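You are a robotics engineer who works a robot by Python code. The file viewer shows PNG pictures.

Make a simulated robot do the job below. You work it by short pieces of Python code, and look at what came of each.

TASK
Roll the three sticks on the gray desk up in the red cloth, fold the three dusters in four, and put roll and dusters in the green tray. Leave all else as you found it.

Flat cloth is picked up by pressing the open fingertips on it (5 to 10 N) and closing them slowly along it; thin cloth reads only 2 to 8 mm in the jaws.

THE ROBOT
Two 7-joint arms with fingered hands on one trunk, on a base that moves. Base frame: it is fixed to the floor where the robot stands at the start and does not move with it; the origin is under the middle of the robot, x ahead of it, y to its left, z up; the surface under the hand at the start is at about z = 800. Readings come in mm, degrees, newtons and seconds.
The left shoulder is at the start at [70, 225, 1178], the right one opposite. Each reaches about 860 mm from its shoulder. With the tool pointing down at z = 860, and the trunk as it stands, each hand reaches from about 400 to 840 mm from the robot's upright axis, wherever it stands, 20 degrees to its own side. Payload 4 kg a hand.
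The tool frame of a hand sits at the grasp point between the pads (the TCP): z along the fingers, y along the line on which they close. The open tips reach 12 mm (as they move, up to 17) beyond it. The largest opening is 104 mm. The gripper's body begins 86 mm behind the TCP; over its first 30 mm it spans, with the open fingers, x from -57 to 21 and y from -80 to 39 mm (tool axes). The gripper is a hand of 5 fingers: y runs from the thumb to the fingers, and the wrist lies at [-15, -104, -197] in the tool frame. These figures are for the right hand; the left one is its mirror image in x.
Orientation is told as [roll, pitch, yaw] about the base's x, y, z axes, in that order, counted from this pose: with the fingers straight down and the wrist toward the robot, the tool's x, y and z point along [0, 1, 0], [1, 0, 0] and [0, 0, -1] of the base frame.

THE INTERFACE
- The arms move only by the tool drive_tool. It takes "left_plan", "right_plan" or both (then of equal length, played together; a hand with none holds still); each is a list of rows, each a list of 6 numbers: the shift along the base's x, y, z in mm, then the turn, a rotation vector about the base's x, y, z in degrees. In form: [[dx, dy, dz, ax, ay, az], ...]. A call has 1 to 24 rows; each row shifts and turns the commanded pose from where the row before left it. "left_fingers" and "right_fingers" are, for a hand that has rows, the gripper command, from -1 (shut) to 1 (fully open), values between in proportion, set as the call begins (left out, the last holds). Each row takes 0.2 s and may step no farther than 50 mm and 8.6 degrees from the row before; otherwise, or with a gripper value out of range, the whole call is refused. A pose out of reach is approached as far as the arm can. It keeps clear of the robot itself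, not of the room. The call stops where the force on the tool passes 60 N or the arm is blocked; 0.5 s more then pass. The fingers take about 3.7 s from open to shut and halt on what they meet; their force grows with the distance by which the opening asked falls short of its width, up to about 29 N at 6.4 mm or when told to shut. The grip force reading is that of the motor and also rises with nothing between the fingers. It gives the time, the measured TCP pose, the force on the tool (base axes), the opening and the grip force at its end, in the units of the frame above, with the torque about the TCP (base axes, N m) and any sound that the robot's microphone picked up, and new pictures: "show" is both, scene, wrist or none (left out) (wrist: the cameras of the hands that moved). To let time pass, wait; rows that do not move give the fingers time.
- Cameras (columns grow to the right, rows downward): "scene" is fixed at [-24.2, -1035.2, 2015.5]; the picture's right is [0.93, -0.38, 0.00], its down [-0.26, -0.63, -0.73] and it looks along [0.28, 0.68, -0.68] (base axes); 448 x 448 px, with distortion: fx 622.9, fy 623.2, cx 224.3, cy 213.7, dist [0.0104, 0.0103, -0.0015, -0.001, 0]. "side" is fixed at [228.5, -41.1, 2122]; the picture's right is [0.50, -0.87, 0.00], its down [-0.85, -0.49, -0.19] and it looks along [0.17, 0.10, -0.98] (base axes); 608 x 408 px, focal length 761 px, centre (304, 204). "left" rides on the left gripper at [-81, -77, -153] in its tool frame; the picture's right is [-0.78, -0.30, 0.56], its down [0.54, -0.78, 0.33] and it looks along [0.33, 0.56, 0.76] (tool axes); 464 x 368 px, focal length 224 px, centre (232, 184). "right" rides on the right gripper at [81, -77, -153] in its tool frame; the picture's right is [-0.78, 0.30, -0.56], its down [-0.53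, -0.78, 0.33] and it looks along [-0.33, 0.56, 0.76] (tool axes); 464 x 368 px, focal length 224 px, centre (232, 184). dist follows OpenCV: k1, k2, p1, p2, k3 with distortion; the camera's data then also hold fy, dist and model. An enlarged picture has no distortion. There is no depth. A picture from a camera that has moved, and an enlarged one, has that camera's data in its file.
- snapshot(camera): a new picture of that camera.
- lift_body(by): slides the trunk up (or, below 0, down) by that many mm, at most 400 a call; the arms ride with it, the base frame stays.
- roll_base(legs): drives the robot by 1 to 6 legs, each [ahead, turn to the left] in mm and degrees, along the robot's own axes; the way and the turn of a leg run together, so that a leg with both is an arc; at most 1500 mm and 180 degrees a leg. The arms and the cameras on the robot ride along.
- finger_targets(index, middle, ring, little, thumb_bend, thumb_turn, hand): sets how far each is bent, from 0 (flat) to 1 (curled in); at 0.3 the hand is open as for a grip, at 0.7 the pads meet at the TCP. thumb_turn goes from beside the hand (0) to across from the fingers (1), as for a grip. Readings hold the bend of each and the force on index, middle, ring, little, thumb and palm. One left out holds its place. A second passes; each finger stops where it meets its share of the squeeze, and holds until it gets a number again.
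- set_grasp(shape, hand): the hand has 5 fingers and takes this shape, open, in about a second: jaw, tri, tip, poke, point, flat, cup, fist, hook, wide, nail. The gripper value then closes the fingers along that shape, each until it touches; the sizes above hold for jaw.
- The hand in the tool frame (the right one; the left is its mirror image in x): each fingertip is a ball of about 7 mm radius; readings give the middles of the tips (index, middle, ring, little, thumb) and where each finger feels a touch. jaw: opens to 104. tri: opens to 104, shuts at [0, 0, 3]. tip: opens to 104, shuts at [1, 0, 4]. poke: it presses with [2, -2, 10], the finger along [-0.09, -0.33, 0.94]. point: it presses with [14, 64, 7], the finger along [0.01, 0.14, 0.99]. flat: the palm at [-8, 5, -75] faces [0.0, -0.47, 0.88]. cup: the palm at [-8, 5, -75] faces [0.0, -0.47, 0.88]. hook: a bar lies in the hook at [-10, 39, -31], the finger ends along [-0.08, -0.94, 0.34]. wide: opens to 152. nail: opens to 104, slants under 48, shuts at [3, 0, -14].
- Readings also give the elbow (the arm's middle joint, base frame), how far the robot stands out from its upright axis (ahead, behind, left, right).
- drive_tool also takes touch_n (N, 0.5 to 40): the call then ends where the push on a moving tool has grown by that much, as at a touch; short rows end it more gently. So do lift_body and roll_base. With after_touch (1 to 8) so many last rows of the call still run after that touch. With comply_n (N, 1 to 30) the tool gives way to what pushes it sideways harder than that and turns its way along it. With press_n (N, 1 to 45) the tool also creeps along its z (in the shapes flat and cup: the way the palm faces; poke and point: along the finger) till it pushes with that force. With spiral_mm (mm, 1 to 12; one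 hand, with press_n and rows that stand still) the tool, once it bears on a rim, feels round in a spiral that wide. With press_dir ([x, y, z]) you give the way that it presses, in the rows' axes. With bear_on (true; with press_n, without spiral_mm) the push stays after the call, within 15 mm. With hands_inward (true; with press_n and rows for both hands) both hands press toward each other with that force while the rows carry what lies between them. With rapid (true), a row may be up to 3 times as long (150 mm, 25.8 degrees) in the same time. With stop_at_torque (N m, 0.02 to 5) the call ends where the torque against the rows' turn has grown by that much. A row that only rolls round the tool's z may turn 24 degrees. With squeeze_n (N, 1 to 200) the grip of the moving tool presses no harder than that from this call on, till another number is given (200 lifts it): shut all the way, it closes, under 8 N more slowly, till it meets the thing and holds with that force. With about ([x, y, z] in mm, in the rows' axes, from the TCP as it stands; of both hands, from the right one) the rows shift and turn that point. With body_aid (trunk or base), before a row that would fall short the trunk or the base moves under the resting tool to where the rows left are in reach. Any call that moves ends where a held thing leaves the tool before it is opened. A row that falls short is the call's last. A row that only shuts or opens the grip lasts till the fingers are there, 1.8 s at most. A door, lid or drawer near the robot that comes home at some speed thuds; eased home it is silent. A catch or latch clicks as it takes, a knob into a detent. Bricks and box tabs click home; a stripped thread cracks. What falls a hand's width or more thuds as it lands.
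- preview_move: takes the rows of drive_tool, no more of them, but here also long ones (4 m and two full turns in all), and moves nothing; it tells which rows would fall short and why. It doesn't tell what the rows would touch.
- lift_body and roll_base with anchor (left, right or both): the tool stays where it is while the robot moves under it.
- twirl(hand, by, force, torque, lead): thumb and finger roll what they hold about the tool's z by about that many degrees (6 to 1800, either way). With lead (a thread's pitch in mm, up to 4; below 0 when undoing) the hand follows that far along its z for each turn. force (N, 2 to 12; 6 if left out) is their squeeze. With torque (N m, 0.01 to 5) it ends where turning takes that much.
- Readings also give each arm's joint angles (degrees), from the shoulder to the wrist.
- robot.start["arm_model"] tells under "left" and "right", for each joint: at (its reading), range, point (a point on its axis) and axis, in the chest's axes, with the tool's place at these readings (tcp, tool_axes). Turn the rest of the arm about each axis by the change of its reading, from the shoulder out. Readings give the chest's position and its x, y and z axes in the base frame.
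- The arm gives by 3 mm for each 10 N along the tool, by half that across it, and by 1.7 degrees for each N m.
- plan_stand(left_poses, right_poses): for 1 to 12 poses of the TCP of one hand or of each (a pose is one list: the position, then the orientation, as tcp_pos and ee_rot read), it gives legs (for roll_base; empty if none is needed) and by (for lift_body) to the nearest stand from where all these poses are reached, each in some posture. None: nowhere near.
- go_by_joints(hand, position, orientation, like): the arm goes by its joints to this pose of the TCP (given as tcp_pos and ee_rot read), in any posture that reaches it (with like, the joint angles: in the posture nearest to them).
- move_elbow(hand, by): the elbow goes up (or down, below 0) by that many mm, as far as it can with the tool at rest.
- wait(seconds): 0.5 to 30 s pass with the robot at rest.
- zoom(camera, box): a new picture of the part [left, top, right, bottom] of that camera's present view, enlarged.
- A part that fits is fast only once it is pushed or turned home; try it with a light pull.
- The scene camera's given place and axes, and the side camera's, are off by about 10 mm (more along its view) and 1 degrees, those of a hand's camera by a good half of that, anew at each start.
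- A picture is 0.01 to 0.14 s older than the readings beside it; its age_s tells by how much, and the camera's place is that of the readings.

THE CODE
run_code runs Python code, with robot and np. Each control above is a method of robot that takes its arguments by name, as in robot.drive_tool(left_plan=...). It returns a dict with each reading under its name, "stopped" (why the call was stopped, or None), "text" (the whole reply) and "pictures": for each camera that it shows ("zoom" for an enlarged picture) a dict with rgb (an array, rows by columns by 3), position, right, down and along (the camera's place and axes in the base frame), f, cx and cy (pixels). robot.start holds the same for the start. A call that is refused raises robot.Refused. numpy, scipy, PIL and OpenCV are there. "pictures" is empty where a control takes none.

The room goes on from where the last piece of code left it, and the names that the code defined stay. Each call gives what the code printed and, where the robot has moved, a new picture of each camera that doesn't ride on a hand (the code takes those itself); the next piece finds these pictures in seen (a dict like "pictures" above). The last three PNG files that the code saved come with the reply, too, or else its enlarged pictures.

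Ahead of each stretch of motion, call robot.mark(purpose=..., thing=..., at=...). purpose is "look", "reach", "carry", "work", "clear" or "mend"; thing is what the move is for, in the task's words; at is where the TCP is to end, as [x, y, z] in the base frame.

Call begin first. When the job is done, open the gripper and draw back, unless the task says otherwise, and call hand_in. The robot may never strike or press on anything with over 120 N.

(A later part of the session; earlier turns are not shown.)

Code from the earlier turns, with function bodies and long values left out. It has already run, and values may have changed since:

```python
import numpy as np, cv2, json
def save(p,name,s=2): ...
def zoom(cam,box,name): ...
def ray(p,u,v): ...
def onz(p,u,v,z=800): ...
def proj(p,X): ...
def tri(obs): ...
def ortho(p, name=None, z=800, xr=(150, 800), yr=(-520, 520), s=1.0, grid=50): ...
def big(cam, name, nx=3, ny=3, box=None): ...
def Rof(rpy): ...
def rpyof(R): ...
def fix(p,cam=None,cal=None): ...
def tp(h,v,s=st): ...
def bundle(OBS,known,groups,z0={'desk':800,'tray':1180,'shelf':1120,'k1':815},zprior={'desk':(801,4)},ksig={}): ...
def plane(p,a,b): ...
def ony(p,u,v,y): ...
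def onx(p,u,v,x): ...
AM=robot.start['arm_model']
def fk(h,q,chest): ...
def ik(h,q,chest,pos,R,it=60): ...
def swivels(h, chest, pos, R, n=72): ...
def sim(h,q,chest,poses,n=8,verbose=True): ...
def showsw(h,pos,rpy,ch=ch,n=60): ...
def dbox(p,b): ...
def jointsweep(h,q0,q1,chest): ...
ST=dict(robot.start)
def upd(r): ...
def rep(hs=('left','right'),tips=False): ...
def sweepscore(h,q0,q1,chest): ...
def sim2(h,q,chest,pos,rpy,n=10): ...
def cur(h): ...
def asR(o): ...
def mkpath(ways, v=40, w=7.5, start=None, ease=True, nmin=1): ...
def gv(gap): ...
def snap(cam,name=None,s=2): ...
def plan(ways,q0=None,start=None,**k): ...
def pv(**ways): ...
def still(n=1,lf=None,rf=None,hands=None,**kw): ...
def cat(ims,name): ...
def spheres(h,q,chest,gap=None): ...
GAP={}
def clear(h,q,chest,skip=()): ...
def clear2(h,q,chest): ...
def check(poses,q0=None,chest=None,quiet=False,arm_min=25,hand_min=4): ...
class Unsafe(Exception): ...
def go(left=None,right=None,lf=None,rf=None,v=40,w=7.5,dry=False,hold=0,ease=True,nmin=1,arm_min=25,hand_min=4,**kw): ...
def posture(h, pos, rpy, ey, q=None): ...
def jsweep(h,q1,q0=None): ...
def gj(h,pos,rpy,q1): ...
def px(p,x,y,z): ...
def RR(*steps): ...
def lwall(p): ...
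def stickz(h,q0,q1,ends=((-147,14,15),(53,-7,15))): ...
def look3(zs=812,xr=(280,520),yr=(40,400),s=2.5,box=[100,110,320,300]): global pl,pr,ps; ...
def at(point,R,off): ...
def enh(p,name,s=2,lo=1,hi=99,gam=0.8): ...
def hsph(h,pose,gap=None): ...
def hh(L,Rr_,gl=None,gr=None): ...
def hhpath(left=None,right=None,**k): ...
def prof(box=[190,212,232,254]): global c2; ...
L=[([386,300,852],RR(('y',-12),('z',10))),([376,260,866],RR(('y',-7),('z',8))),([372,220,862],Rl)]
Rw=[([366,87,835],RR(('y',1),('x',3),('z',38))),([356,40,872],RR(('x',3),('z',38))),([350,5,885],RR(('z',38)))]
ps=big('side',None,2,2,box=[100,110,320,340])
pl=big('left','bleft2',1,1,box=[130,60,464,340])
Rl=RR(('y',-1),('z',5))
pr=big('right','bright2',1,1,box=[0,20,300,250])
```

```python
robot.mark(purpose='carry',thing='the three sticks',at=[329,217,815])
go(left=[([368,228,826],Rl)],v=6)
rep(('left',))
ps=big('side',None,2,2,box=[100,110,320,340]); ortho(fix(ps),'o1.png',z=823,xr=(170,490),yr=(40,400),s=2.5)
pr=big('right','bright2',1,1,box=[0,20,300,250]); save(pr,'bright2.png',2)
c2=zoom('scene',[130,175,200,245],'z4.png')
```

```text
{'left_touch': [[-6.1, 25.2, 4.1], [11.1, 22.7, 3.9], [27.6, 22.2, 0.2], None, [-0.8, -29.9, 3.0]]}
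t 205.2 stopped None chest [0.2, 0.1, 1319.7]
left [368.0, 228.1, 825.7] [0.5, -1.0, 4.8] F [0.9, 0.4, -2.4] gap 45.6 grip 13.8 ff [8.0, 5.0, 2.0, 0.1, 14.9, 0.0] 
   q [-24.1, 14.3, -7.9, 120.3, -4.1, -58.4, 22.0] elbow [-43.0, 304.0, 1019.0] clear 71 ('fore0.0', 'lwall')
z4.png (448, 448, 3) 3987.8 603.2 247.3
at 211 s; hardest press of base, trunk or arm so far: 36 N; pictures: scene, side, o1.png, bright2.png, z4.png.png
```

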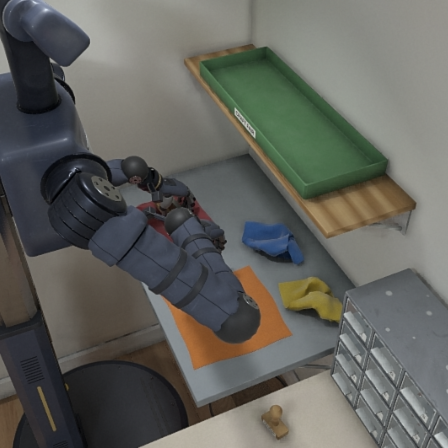

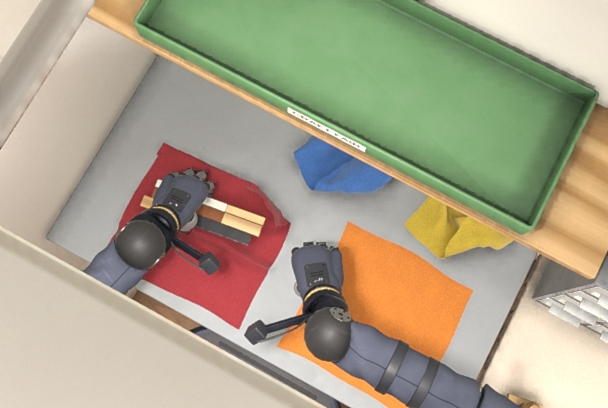

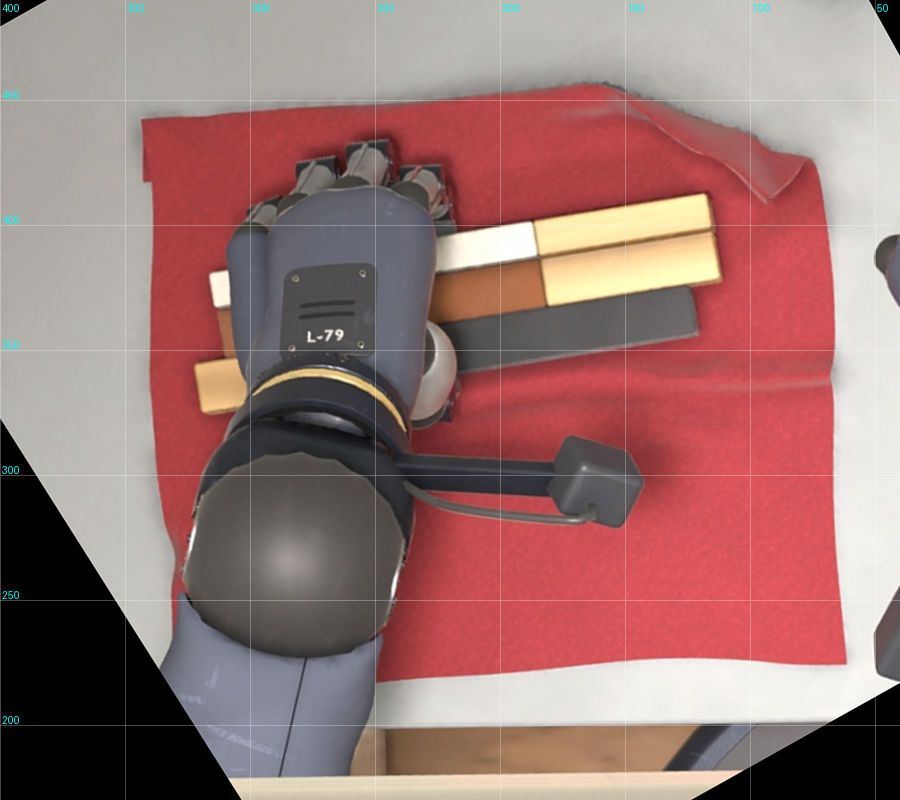

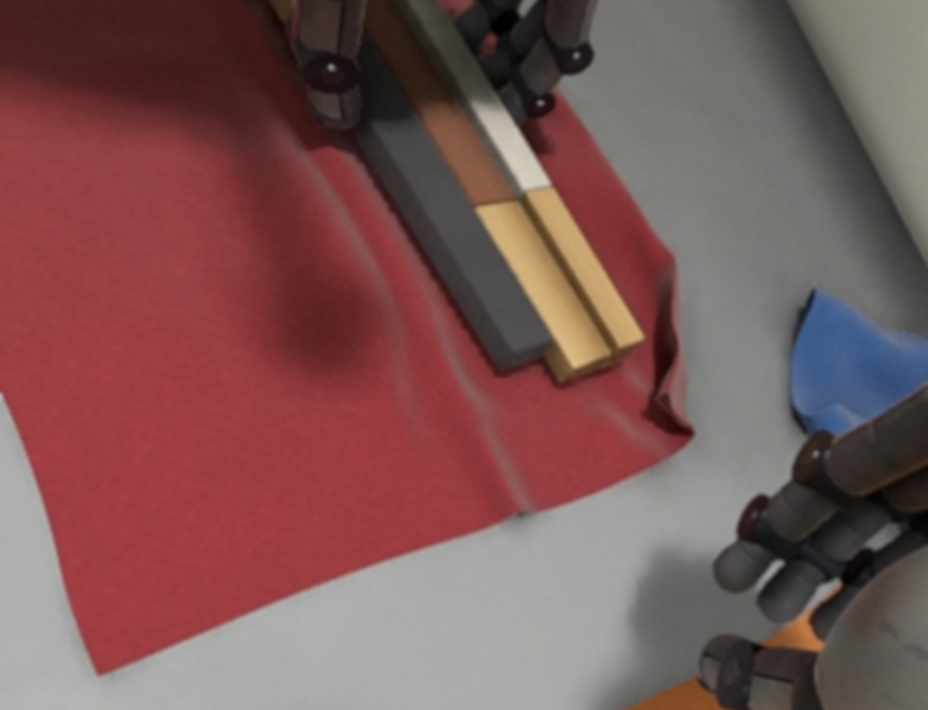

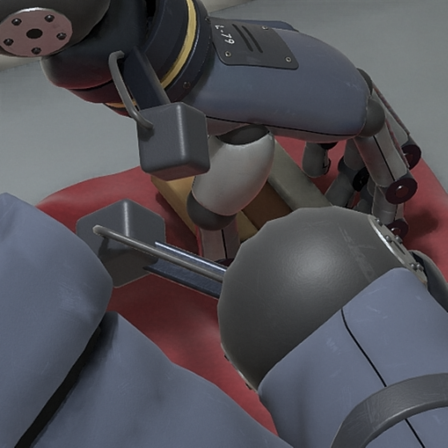

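```python
Rl2=RR(('y',-1),('z',-1))
go(left=[([356,224,833],RR(('y',-1),('z',3))),([334,218,829],Rl2),([330,217,816],Rl2)],v=14)
r=still(3,lf=gv(62))
rep(('left',))
b=zoom('left',[190,130,400,300],'z2.png')
ps=big('side',None,1,1,box=[100,110,320,340]); ortho(fix(ps),'o1.png',z=813,xr=(170,490),yr=(40,400),s=2.5)
```

```text
{'left_touch': [[-5.5, 24.2, 3.4], [11.2, 23.9, 4.6], [26.7, 22.0, -0.2], None, [-1.4, -30.2, 2.6]]}
{'left_mean force': [0.91, 0.03, -1.4], 'right_mean force': [0.7, 0.8, 0.48], 'hardest press of base, trunk or arm so far': '36 N', 'stops so far': 1}
t 216.3 stopped None chest [0.1, -0.0, 1319.7]
left [330.0, 216.8, 816.3] [-0.3, -1.0, -0.7] F [1.0, 0.1, -1.1] gap 63.4 grip 0.0 ff [0.0, 0.0, 0.0, 0.0, 0.0, 0.0] 
   q [-30.9, 17.1, -9.0, 122.4, -2.3, -52.4, 20.1] elbow [-75.0, 319.0, 1038.0] clear 55 ('fore0.0', 'lwall')
z2.png (368, 464, 3) 485.7 95.6 116.9
at 216 s; hardest press of base, trunk or arm so far: 36 N; pictures: scene, side, z2.png.png, o1.png
```

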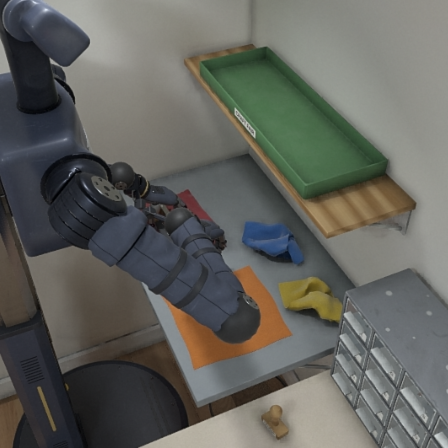

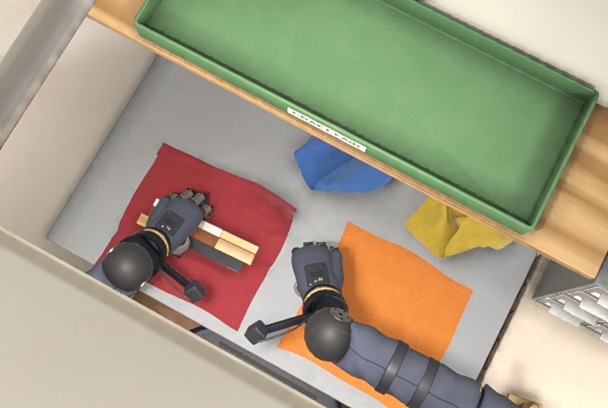

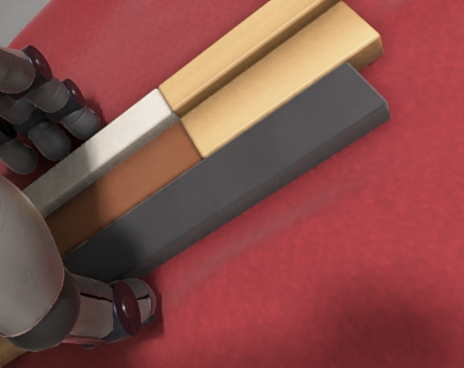

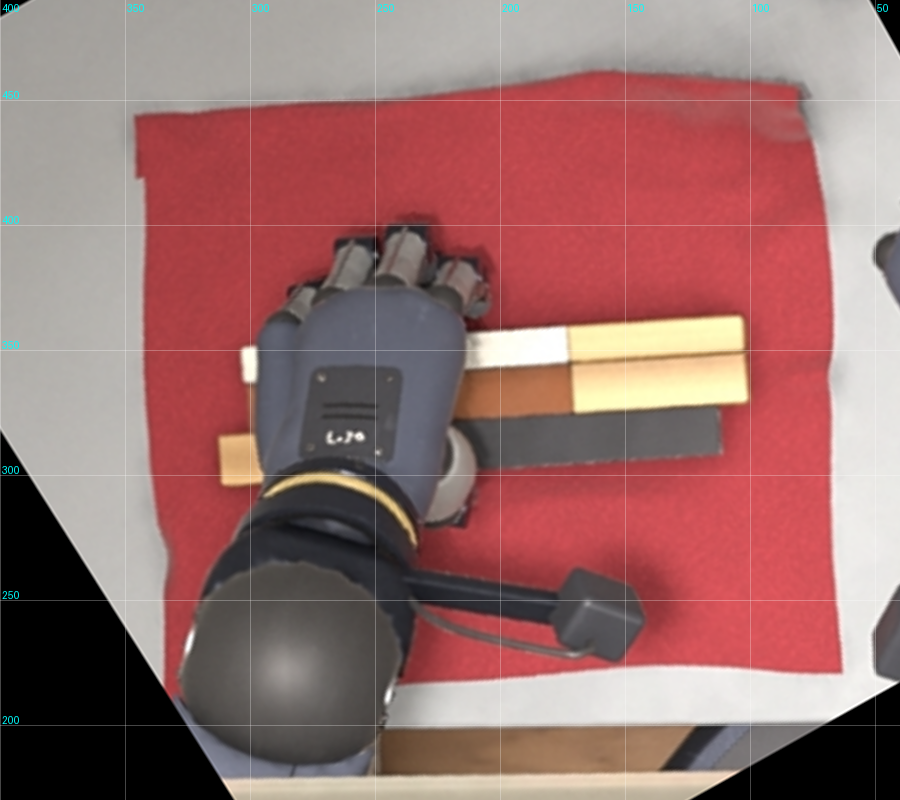

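```python
print(ST['stands out'],ST['robot x, y, heading'],ST['chest axes'],ST['trunk travel left (down, up)'])
S=big('scene','bscene',2,2)
SS=fix(S,'scene')
for P in [(-300,0,0),(-500,0,0),(-400,400,0),(-300,430,1000),(-500,430,1000),(0,0,0)]: print(P,proj(SS,np.array(P,float)))
```

```text
[410.0, 270.0, 380.0, 440.0] [-0.5, 0.5, -0.1] [[1.0, 0.0, -0.0001], [0.0, 1.0, 0.0], [0.0001, 0.0, 1.0]] [-814.0, 126.0]
(-300, 0, 0) [  40.9 1016.7]
(-500, 0, 0) [ -90.2 1069.4]
(-400, 400, 0) [-54.  829.8]
(-300, 430, 1000) [-193.8  374.3]
(-500, 430, 1000) [-365.5  416. ]
(0, 0, 0) [224.  943.1]
at 216 s; hardest press of base, trunk or arm so far: 36 N; pictures: bscene.png
```

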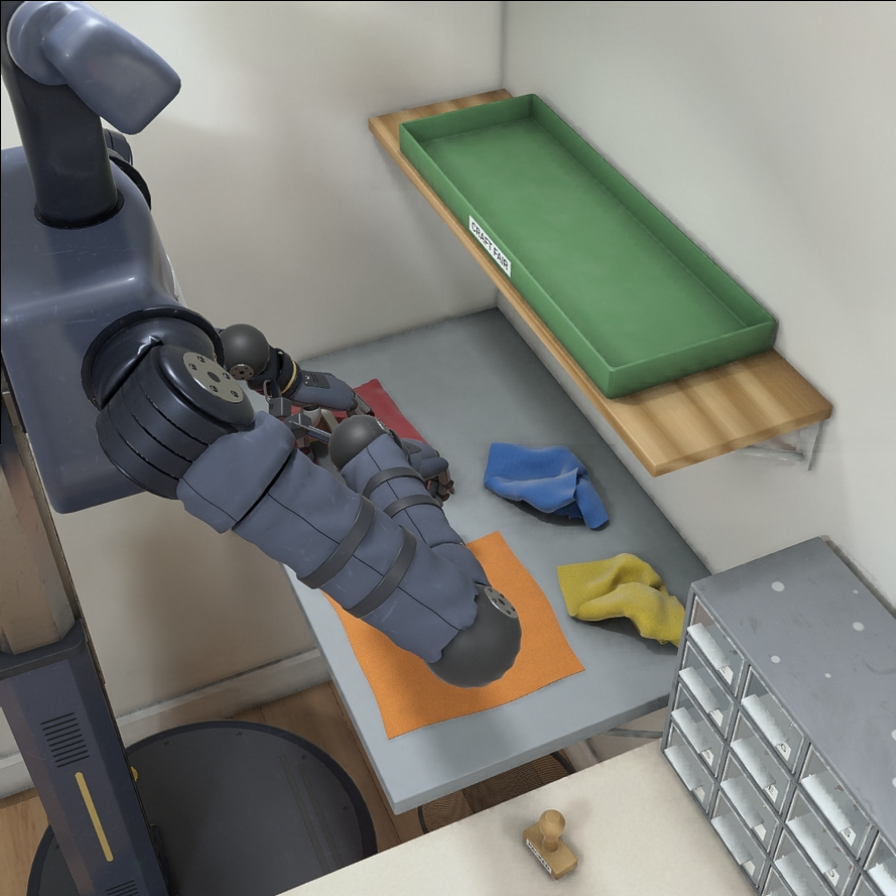

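```python
print(AM['left']['range'],AM['right']['range'])
def pv(left=None,right=None,**k):
    ways={h:W for h,W in (('left',left),('right',right)) if W is not None}
    rows,poses=mkpath(ways,**k); res=check(poses)
    t=robot.preview_move(**{h+'_plan':r.round(3).tolist() for h,r in rows.items()})['text']
    print(t[:600]); return res
for yl,yr in ((15,25),(30,40)):
    Rl=RR(('y',-20),('z',yl)); Rr=RR(('y',-20),('z',yr))
    L=[([320,230,870],RR(('y',-3),('z',3))),([235,300,840],Rl),([198,305,794],Rl)]
    Rw=[([330,20,880],RR(('y',-3),('z',36))),([235,100,840],Rr),([198,105,794],Rr)]
    print(hh(L[-1],Rw[-1]))
    pv(left=L); pv(right=Rw)
```

```text
[[-66.0, 170.0], [-23.0, 147.0], [-147.0, 147.0], [2.0, 144.0], [-164.0, 164.0], [-115.0, 115.0], [-172.0, 172.0]] [[-66.0, 170.0], [-23.0, 147.0], [-147.0, 147.0], [2.0, 144.0], [-164.0, 164.0], [-115.0, 115.0], [-172.0, 172.0]]
(24, 15, 15)
 chk left 7 rows q [-59.  -4.  12. 114. -22.   1.  32.] elbow [-202.  207. 1133.] err 0.0 margin 7 arm 55 ('fore0.0', 'lwall') hand 46 ('hand10', 'desk')
every row is in reach
left fingertips at the last pose, as now bent (base frame): [[235.0, 309.0, 803.0], [231.0, 325.0, 803.0], [226.0, 342.0, 807.0], [220.0, 356.0, 819.0], [163.0, 296.0, 778.0]]
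 chk right 7 rows q [  14.   11. -109.   98.  -48.  -80.   92.] elbow [ 143. -271. 1001.] err 0.0 margin 22 arm 148 ('fore0.2', 'desk') hand 43 ('hand10', 'desk')
every row is in reach
right fingertips at the last pose, as now bent (base frame): [[208.0, 116.0, 794.0], [215.0, 100.0, 795.0], [221.0, 85.0, 799.0], [226.0, 70.0, 811.0], [188.0, 100.0, 787.0]]
(52, 15, 12)
 chk left 9 rows q [-55. -21.  18. 115. -40.  -1.  44.] elbow [-173.  112. 1126.] err 0.0 margin 2 arm 54 ('fore0.0', 'lwall') hand 41 ('hand10', 'desk')
every row is in reach
left fingertips at the last pose, as now bent (base frame): [[233.0, 318.0, 803.0], [224.0, 333.0, 803.0], [216.0, 348.0, 807.0], [206.0, 359.0, 819.0], [167.0, 287.0, 778.0]]
 chk right 7 rows q [  18.   17. -108.  103.  -46.  -65.   85.] elbow [ 161. -305. 1012.] err 0.0 margin 22 arm 141 ('fore0.8', 'desk') hand 36 ('hand10', 'desk')
every row is in reach
right fingertips at the last pose, as now bent (base frame): [[204.0, 118.0, 794.0], [215.0, 105.0, 795.0], [226.0, 92.0, 799.0], [234.0, 79.0, 811.0], [189.0, 97.0, 787.0]]
at 216 s; hardest press of base, trunk or arm so far: 36 N; pictures: scene, side
```

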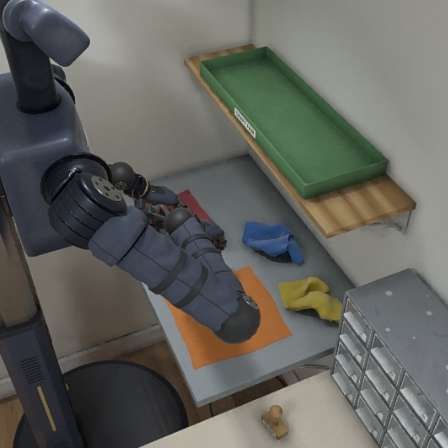

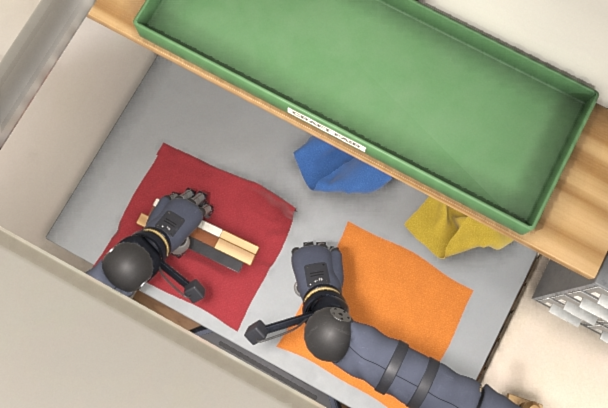

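```python
def FO(h,g): return [0,g/2+7,4.2]     # midway on the index/middle pads, in line with the thumb
def TO(g): return [0,-(g/2+7.5),2.8]
RlS=RR(('y',-20),('z',8)); RrS=RR(('y',-22),('z',18))
g=96
Lp=at([268,312,822],RlS,FO('left',g)); Rp=at([283,112,822],RrS,FO('right',g))
for nm,P_ in (('l',Lp),('r',Rp)): print(nm,P_[0].round(1),'thumb',(P_[0]+P_[1]@np.array(TO(g))).round(1))
L=[([329,218,846],RR(('y',-2),('z',0))),([275,275,868],RR(('y',-10),('z',7))),(Lp[0]+[0,0,34],RlS)]
Rw=[([340,8,888],RR(('y',-2),('z',36))),([285,60,880],RR(('y',-12),('z',28))),(Rp[0]+[0,0,38],RrS)]
GAP['left']=GAP['right']=96
print(hhpath(L,Rw),hh(Lp,Rp,g,g))
pv(left=L,right=Rw)
GAP['left']=GAP['right']=None
```

```text
l [215.4 304.6 807.1] thumb [164.7 297.5 785.5]
r [233.   95.8 805.3] thumb [185.1  80.2 781.9]
(11, 15, 15) (11, 15, 15)
 chk left 6 rows q [-63.   7.  10. 124. -13.  -5.  29.] elbow [-213.  268. 1155.] err 0.0 margin 3 arm 50 ('fore0.0', 'lwall') hand 69 ('hand10', 'desk')
 chk right 6 rows q [  16.   11. -106.  106.  -46.  -89.   89.] elbow [ 157. -270. 1004.] err 0.0 margin 20 arm 151 ('fore0.0', 'desk') hand 62 ('hand10', 'desk')
every row is in reach
left fingertips at the last pose, as now bent (base frame): [[253.0, 304.0, 850.0], [250.0, 321.0, 850.0], [248.0, 338.0, 855.0], [243.0, 352.0, 866.0], [180.0, 300.0, 825.0]]
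right fingertips at the last pose, as now bent (base frame): [[244.0, 105.0, 844.0], [249.0, 89.0, 844.0], [254.0, 73.0, 849.0], [256.0, 58.0, 860.0], [222.0, 92.0, 836.0]]
at 216 s; hardest press of base, trunk or arm so far: 36 N; pictures: scene, side
```

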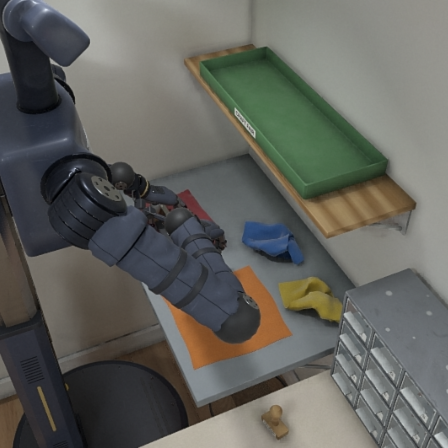

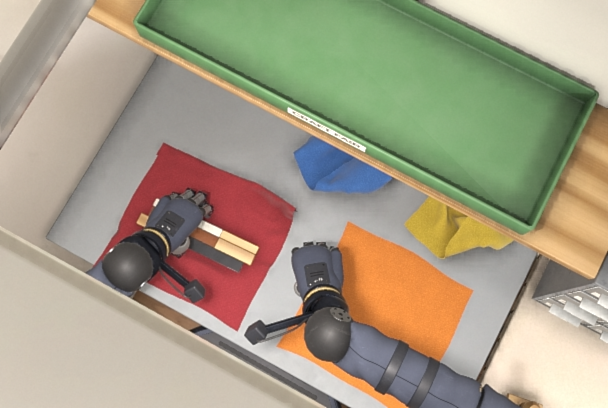

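```python
robot.mark(purpose='reach',thing='near edge of the red cloth',at=[215,305,807])
RlS=RR(('y',-21),('z',6)); RrS=RR(('y',-22),('z',24))
Lp=at([268,316,822],RlS,FO('left',g)); Rp=at([280,116,822],RrS,FO('right',g))
for nm,P_ in (('l',Lp),('r',Rp)): print(nm,P_[0].round(1),'thumb',(P_[0]+P_[1]@np.array(TO(g))).round(1))
L=[([330,217,845],RR(('y',-2),('z',0))),([342,260,872],RR(('y',-11),('z',5))),(Lp[0]+[140,0,62],RlS)]
Rw=[([353,8,886],RR(('y',-2),('z',37))),([363,50,880],RR(('y',-12),('z',31))),(Rp[0]+[140,0,64],RrS)]
print(hhpath(L,Rw))
go(left=L,right=Rw,dry=True)
```

```text
l [215.4 310.5 806.2] thumb [164.9 305.2 783.7]
r [232.   94.6 805.3] thumb [185.9  74.1 781.9]
(38, 15, 15)
 chk left 5 rows q [-41.  19.   6. 124.  -4. -28.  26.] elbow [-118.  333. 1070.] err 0.0 margin 14 arm 40 ('fore0.0', 'lwall') hand 73 ('hand8', 'lwall')
 chk right 5 rows q [ 30.  16. -94. 106. -29. -71.  80.] elbow [ 229. -298. 1039.] err 0.0 margin 23 arm 167 ('fore0.2', 'shelf') hand 86 ('hand10', 'desk')
5 rows; every row is in reach
at 216 s; hardest press of base, trunk or arm so far: 36 N; pictures: scene, side
```

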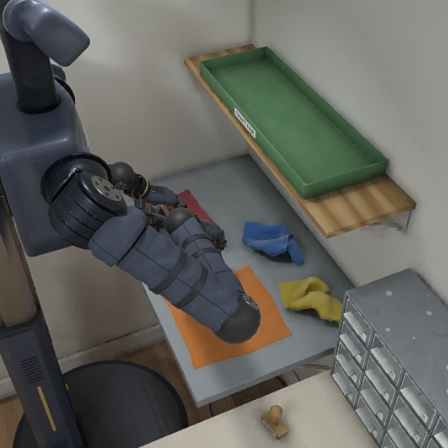

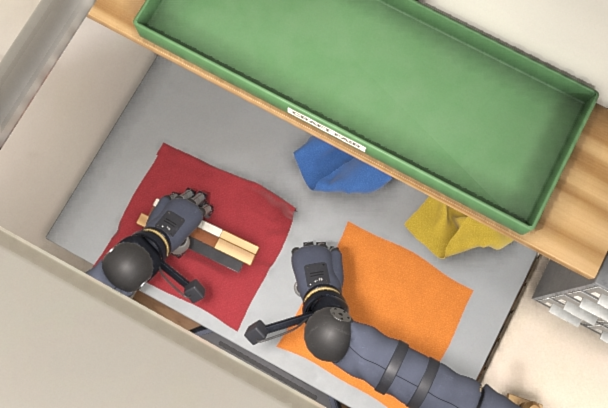

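```python
RlS=RR(('y',-21),('z',9))
Lp=at([268,316,822],RlS,FO('left',g))
L=[([330,217,845],RR(('y',-2),('z',1))),([342,260,872],RR(('y',-11),('z',7))),(Lp[0]+[140,0,62],RlS)]
go(left=L,right=Rw,lf=gv(96),rf=gv(96),v=30)
rep()
r=upd(robot.roll_base(legs=[[-140,0]]))
print(r['text'][:400]); print(ST['robot x, y, heading'],ST['chest axes']); rep(tips=True)
pr=big('right','bright2',1,1,box=[0,60,400,368]); save(pr,'bright2.png',2)
pl=big('left','bleft2',1,1,box=[64,60,464,368]); save(pl,'bleft2.png',2)
ps=big('side',None,1,1,box=[70,110,320,340]); ortho(fix(ps),'o1.png',z=801,xr=(170,490),yr=(40,400),s=2.5)
```

```text
t 218.0 stopped None chest [0.2, -0.0, 1319.1]
left [355.3, 308.3, 867.8] [0.2, -20.9, 8.9] F [0.2, -0.7, -0.6] gap 95.2 grip 0.0 ff [0.0, 0.1, 0.0, 0.1, 0.1, 0.0] 
   q [-40.1, 15.1, 5.6, 124.5, -7.9, -29.5, 27.2] elbow [-119.0, 313.0, 1063.0] clear 61 ('fore0.0', 'lwall')
right [371.9, 94.9, 869.4] [-0.2, -21.9, 24.1] F [-0.9, -0.5, 2.4] gap 95.0 grip 0.0 ff [0.0, 0.0, 0.0, 0.1, 0.0, 0.1] 
   q [30.1, 16.1, -93.9, 106.4, -28.7, -71.7, 80.2] elbow [231.0, -297.0, 1039.0] clear 219 ('hand8', 'shelf')
time: 219.7
left_tcp_pos: [212.9, 308.0, 869.0]
left_ee_rot: [0.2, -21.0, 8.9]
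left_force: [0.4, 0.4, -1.7]
left_wrist_torque: [0.21, -0.15, 0.02]
left_finger_gap: 95.2
left_grasp_force: 0.0
left_shape: jaw
left_bend: [0.33, 0.33, 0.33, 0.36, 0.33, 0.97]
left_finger forces: [0.0, 0.0, 0.0, 0.0, 0.0, 0.0]
left_fingertips: [[-5.7, 55.4, 4.1], [11.0, 54.2, 3.5], [28.3, 54.9, 1.6], [41.4, 51.4, -16.1]
[-144.2, -1.2, -0.0] [[1.0, -0.0007, 0.0017], [0.0007, 1.0, -0.0001], [-0.0017, 0.0001, 1.0]]
t 219.7 stopped None chest [-143.7, 0.2, 1319.1]
left [212.9, 308.0, 869.0] [0.2, -21.0, 8.9] F [0.4, 0.4, -1.7] gap 95.2 grip 0.0 ff [0.0, 0.0, 0.0, 0.0, 0.0, 0.0] 
   q [-39.9, 15.1, 5.5, 124.6, -7.9, -29.7, 27.2] elbow [-260.0, 313.0, 1063.0] clear 59 ('fore0.0', 'lwall')
   tips [[-5.7, 55.4, 4.1], [11.0, 54.2, 3.5], [28.3, 54.9, 1.6], [41.4, 51.4, -16.1], [-0.6, -55.7, 3.4]] bend [0.33, 0.33, 0.33, 0.36, 0.33, 0.97]
right [228.4, 94.2, 869.7] [-0.2, -22.0, 24.2] F [0.8, -0.9, 2.4] gap 95.0 grip 0.2 ff [0.0, 0.1, 0.0, 0.0, 0.1, 0.0] 
   q [30.1, 16.2, -93.9, 106.5, -28.8, -71.6, 80.3] elbow [89.0, -298.0, 1039.0] clear 237 ('fore0.0', 'table')
   tips [[6.5, 54.8, 3.8], [-11.4, 54.9, 4.5], [-27.7, 54.8, -0.4], [-42.2, 51.3, -16.4], [-0.4, -56.3, 2.7]] bend [0.32, 0.33, 0.33, 0.37, 0.34, 0.98]
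at 220 s; hardest press of base, trunk or arm so far: 36 N; pictures: scene, side, bright2.png, bleft2.png, o1.png
```

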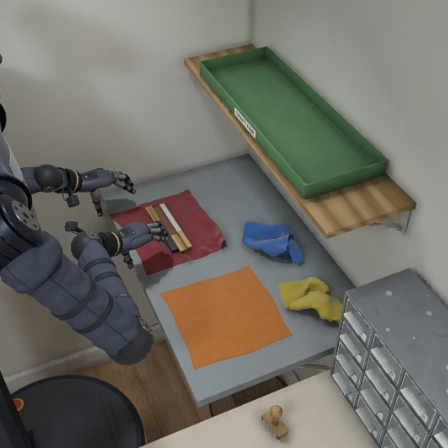

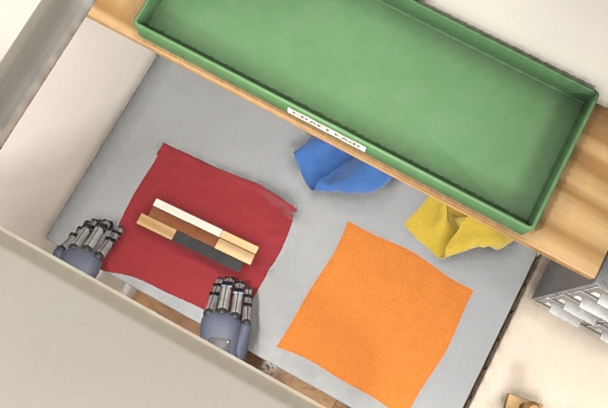

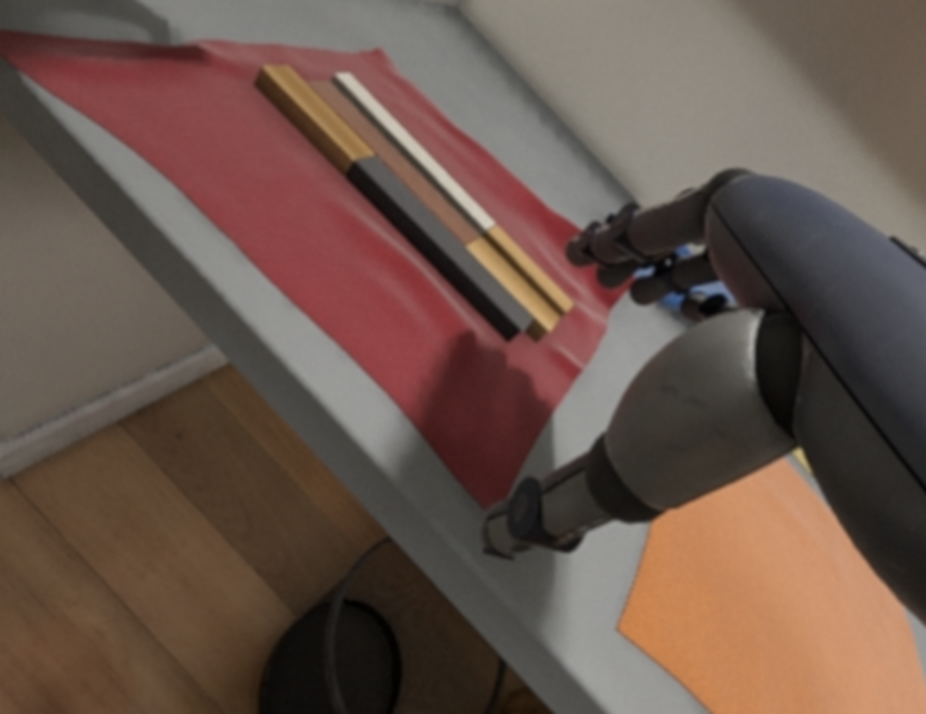

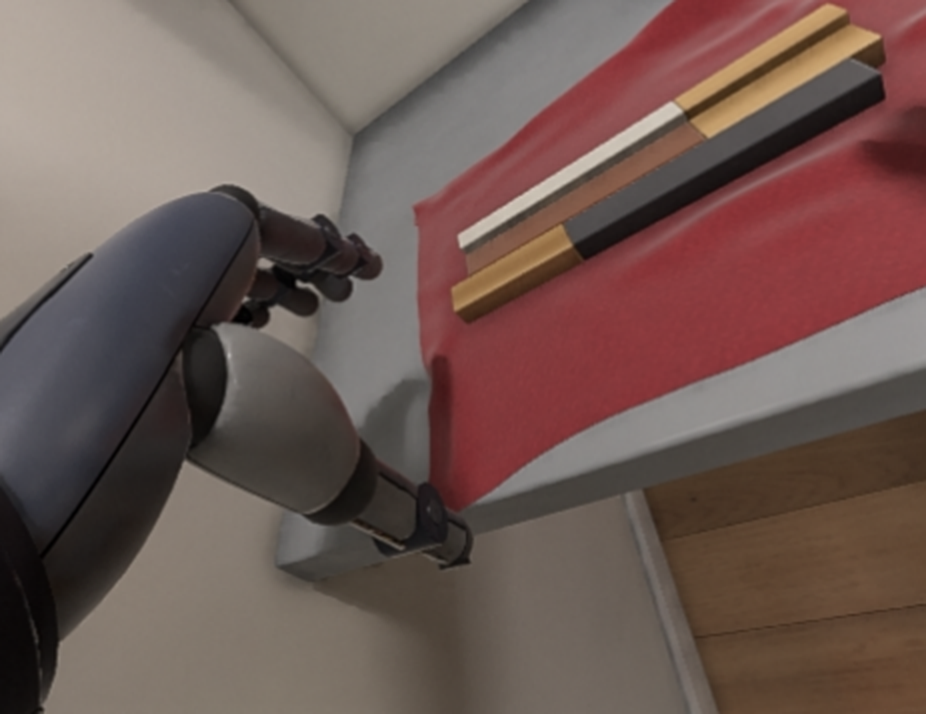

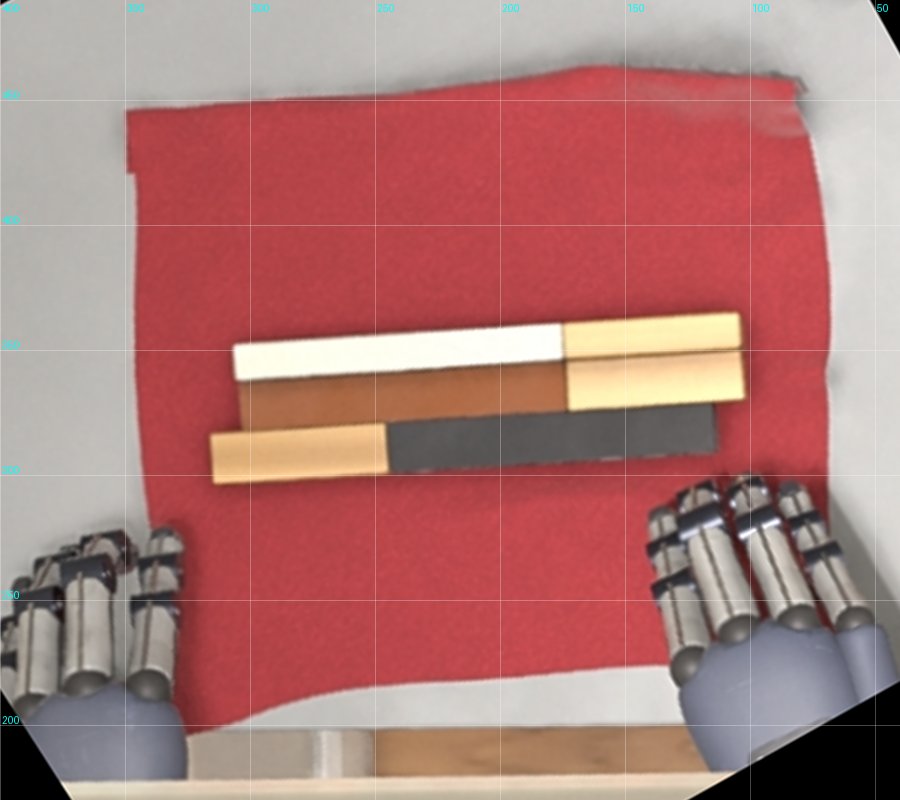

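```python
ortho(fix(pl),'oL.png',z=801,xr=(170,370),yr=(40,400),s=2.5)
ortho(fix(pr),'oR.png',z=801,xr=(170,370),yr=(40,400),s=2.5)
```

```text
at 220 s; hardest press of base, trunk or arm so far: 36 N; pictures: oL.png, oR.png
```

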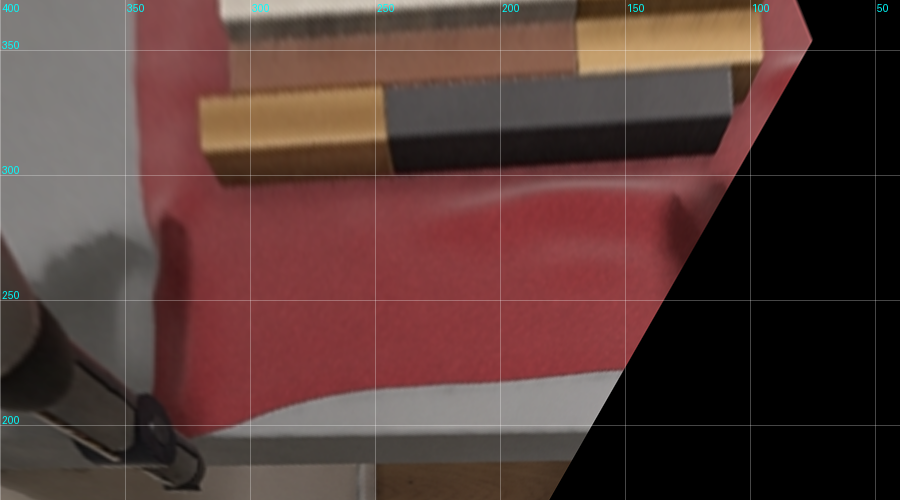

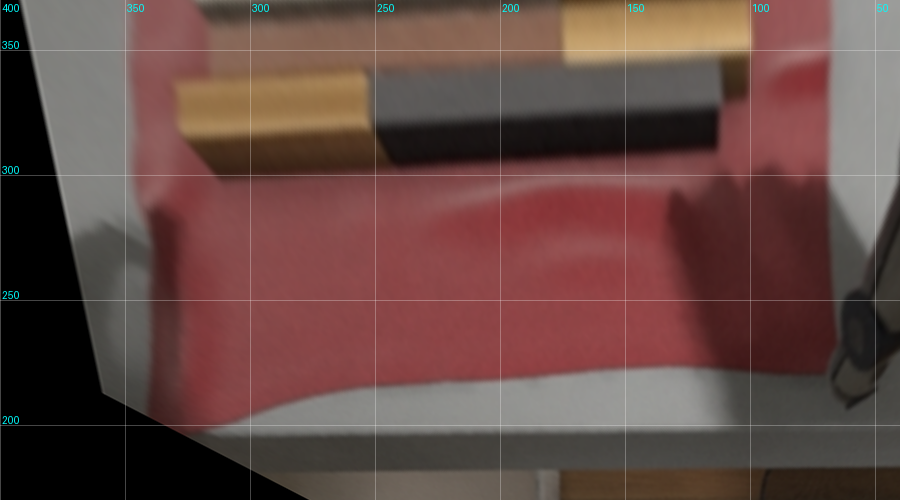

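```python
Lp=at([266,312,811.5],RlS,FO('left',95)); Rp=at([278,116,811.5],RrS,FO('right',95))
go(left=[Lp],right=[Rp],v=22)
r=still(4,hands=['left','right'],press_n=4,press_dir=[0,0,-1]); rep()
```

```text
{'left_mean force': [0.14, 0.51, 1.39], 'right_mean force': [1.35, -0.59, 2.59], 'hardest press of base, trunk or arm so far': '36 N', 'stops so far': 1}
t 222.6 stopped None chest [-141.8, 0.1, 1319.0]
left [215.9, 303.5, 791.1] [0.3, -21.2, 8.9] F [-0.2, 1.1, 2.5] gap 95.5 grip 0.1 ff [0.1, 0.0, 0.0, 0.0, 0.0, 0.1] 
   q [-35.6, 9.5, 4.6, 108.8, -12.6, -17.1, 26.4] elbow [-245.0, 281.0, 1043.0] clear 77 ('hand3', 'lwall')
right [231.6, 94.9, 792.5] [-0.2, -21.9, 24.1] F [1.5, -0.5, 2.5] gap 95.0 grip 0.1 ff [0.0, 0.0, 0.1, 0.0, 0.0, 0.0] 
   q [26.5, 13.9, -95.8, 91.5, -36.0, -62.3, 89.6] elbow [72.0, -285.0, 1027.0] clear 229 ('fore0.0', 'table')
at 223 s; hardest press of base, trunk or arm so far: 36 N; pictures: scene, side
```

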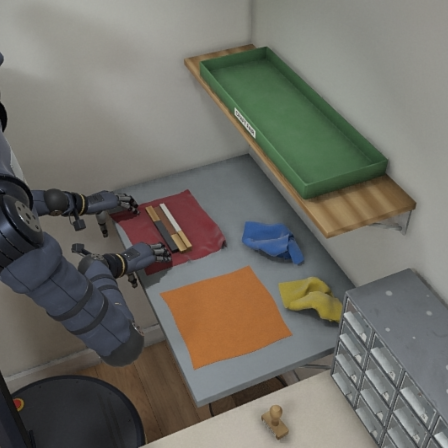

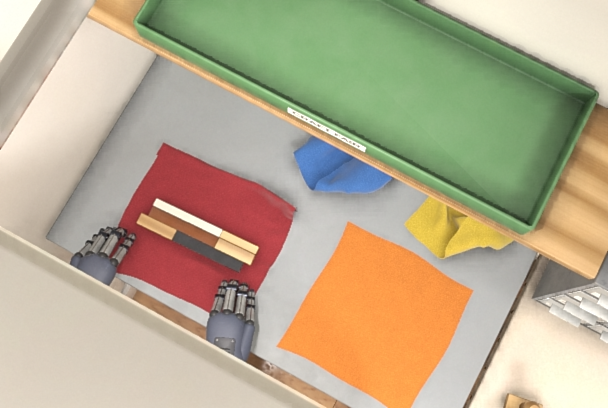

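```python
robot.mark(purpose='work',thing='near edge of the red cloth: draw it over the rim',at=[166,300,792])
go(left=[at([258,311,814],RlS,FO('left',95)),at([240,309,814],RlS,FO('left',95)),at([234,308,808.5],RlS,FO('left',95))],
   right=[at([272,115,814],RrS,FO('right',95)),at([254,112,814],RrS,FO('right',95)),at([249,111,808],RrS,FO('right',95))],v=12)
r=still(3,hands=['left','right'],press_n=5.5,press_dir=[0,0,-1]); rep()
w=np.array([0.6,1,1,1,1,1,0.6]); w/=w.sum()
r=upd(robot.drive_tool(left_plan=[[-17*k,0,0,0,0,0] for k in w],right_plan=[[-38*k,0,0,0,0,0] for k in w],press_n=5.5,press_dir=[0,0,-1]))
rep()
pr=big('right','bright2',1,1,box=[0,60,400,368]); save(pr,'bright2.png',2)
pl=big('left','bleft2',1,1,box=[64,60,464,368]); save(pl,'bleft2.png',2)
ps=big('side',None,1,1,box=[70,110,320,340]); ortho(fix(ps),'o1.png',z=801,xr=(170,490),yr=(40,400),s=2.5)
```

```text
{'left_mean force': [0.0, -0.06, 4.17], 'right_mean force': [0.2, 0.14, 2.83], 'hardest press of base, trunk or arm so far': '36 N', 'stops so far': 1}
t 225.9 stopped None chest [-142.3, -0.2, 1319.1]
left [182.1, 299.8, 790.7] [-0.5, -21.4, 9.1] F [0.3, 0.3, 5.1] gap 96.0 grip 0.1 ff [0.0, 0.0, 0.0, 0.0, 0.0, 0.1] 
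   q [-41.2, 7.9, 5.8, 110.6, -12.9, -12.8, 26.4] elbow [-271.0, 273.0, 1060.0] clear 80 ('hand3', 'lwall')
right [201.4, 89.6, 790.2] [0.2, -22.3, 24.0] F [-0.3, 0.3, 3.1] gap 95.0 grip 0.0 ff [0.0, 0.0, 0.0, 0.0, 0.1, 0.0] 
   q [23.2, 15.2, -96.8, 93.9, -40.0, -64.3, 90.5] elbow [54.0, -292.0, 1021.0] clear 220 ('fore0.0', 'table')
t 227.8 stopped None chest [-141.9, -0.5, 1319.1]
left [168.0, 299.6, 788.9] [-0.3, -21.7, 8.9] F [3.3, 0.6, 5.3] gap 96.3 grip 0.1 ff [0.0, 0.2, 0.0, 0.0, 0.0, 0.0] 
   q [-43.3, 7.0, 6.5, 110.7, -13.4, -10.3, 26.2] elbow [-281.0, 268.0, 1067.0] clear 80 ('hand3', 'lwall')
right [163.7, 89.6, 789.0] [0.3, -22.4, 23.8] F [2.4, 0.7, 7.3] gap 95.8 grip 0.1 ff [0.0, 0.1, 0.0, 0.0, 0.1, 0.1] 
   q [19.1, 15.4, -98.1, 95.7, -44.4, -67.4, 90.7] elbow [31.0, -293.0, 1013.0] clear 212 ('fore0.0', 'table')
at 228 s; hardest press of base, trunk or arm so far: 36 N; pictures: scene, side, bright2.png, bleft2.png, o1.png
```

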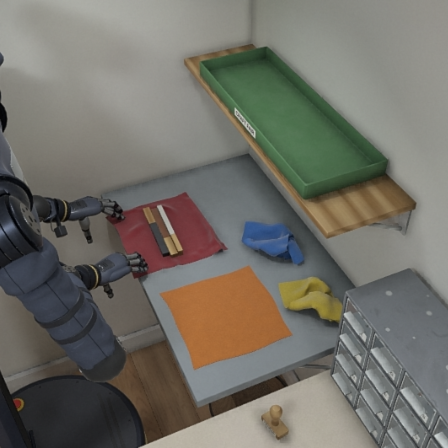

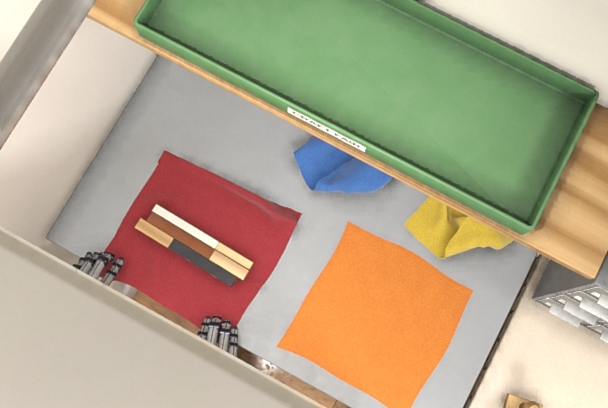

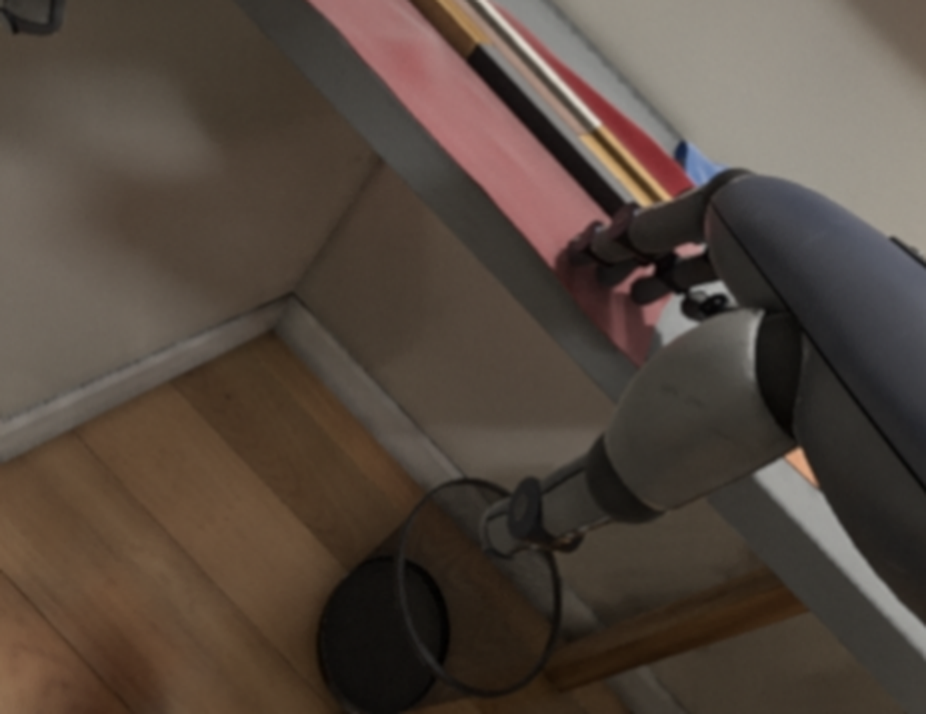

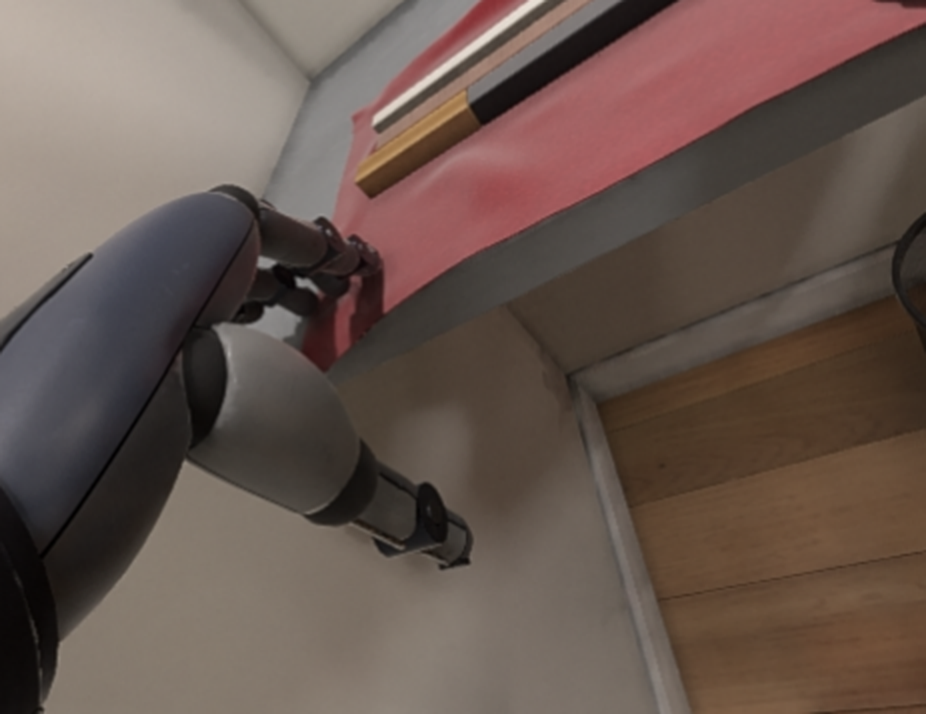

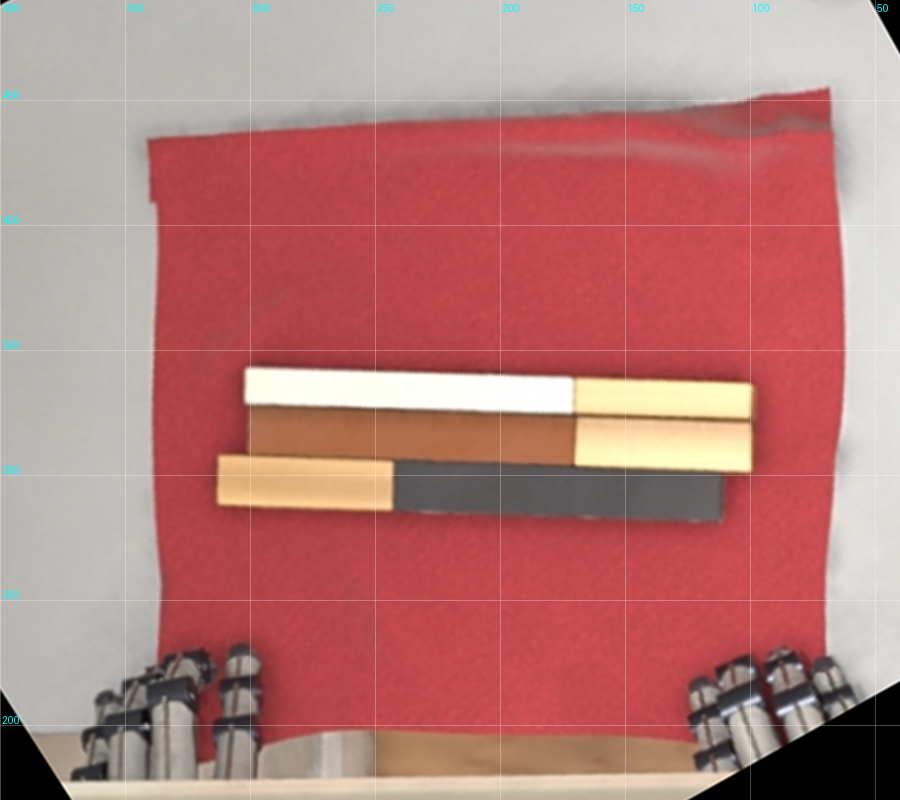

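```python
a=zoom('right',[215,135,310,235],'z1.png'); A=fix(a,'right')
b=zoom('left',[170,140,275,235],'z2.png'); B=fix(b,'left')
c=zoom('scene',[122,250,162,290],'z3.png')
for h in ('left','right'):
    p,R=cur(h); R=asR(R); print(h,[ (p+R@np.array(t)).round(1) for t in ST[h+'_fingertips']])
```

```text
z1.png (368, 464, 3) 825.7 119.8 180.3
z2.png (368, 464, 3) 869.2 268.8 170.4
z3.png (448, 448, 3) 6976.6 1145.3 -406.6
left [array([222.5, 301.2, 807.7]), array([219.5, 319.1, 807.4]), array([214.7, 335.5, 807.6]), array([205.6, 348.5, 826.4]), array([118.2, 291.2, 765.1])]
right [array([209.6, 117.4, 807.2]), array([216.7, 100.9, 806.9]), array([221.1,  84.7, 810.1]), array([218.5,  67.6, 823.5]), array([117.2,  68.7, 765. ])]
at 228 s; hardest press of base, trunk or arm so far: 36 N; pictures: z1.png.png, z2.png.png, z3.png.png
```

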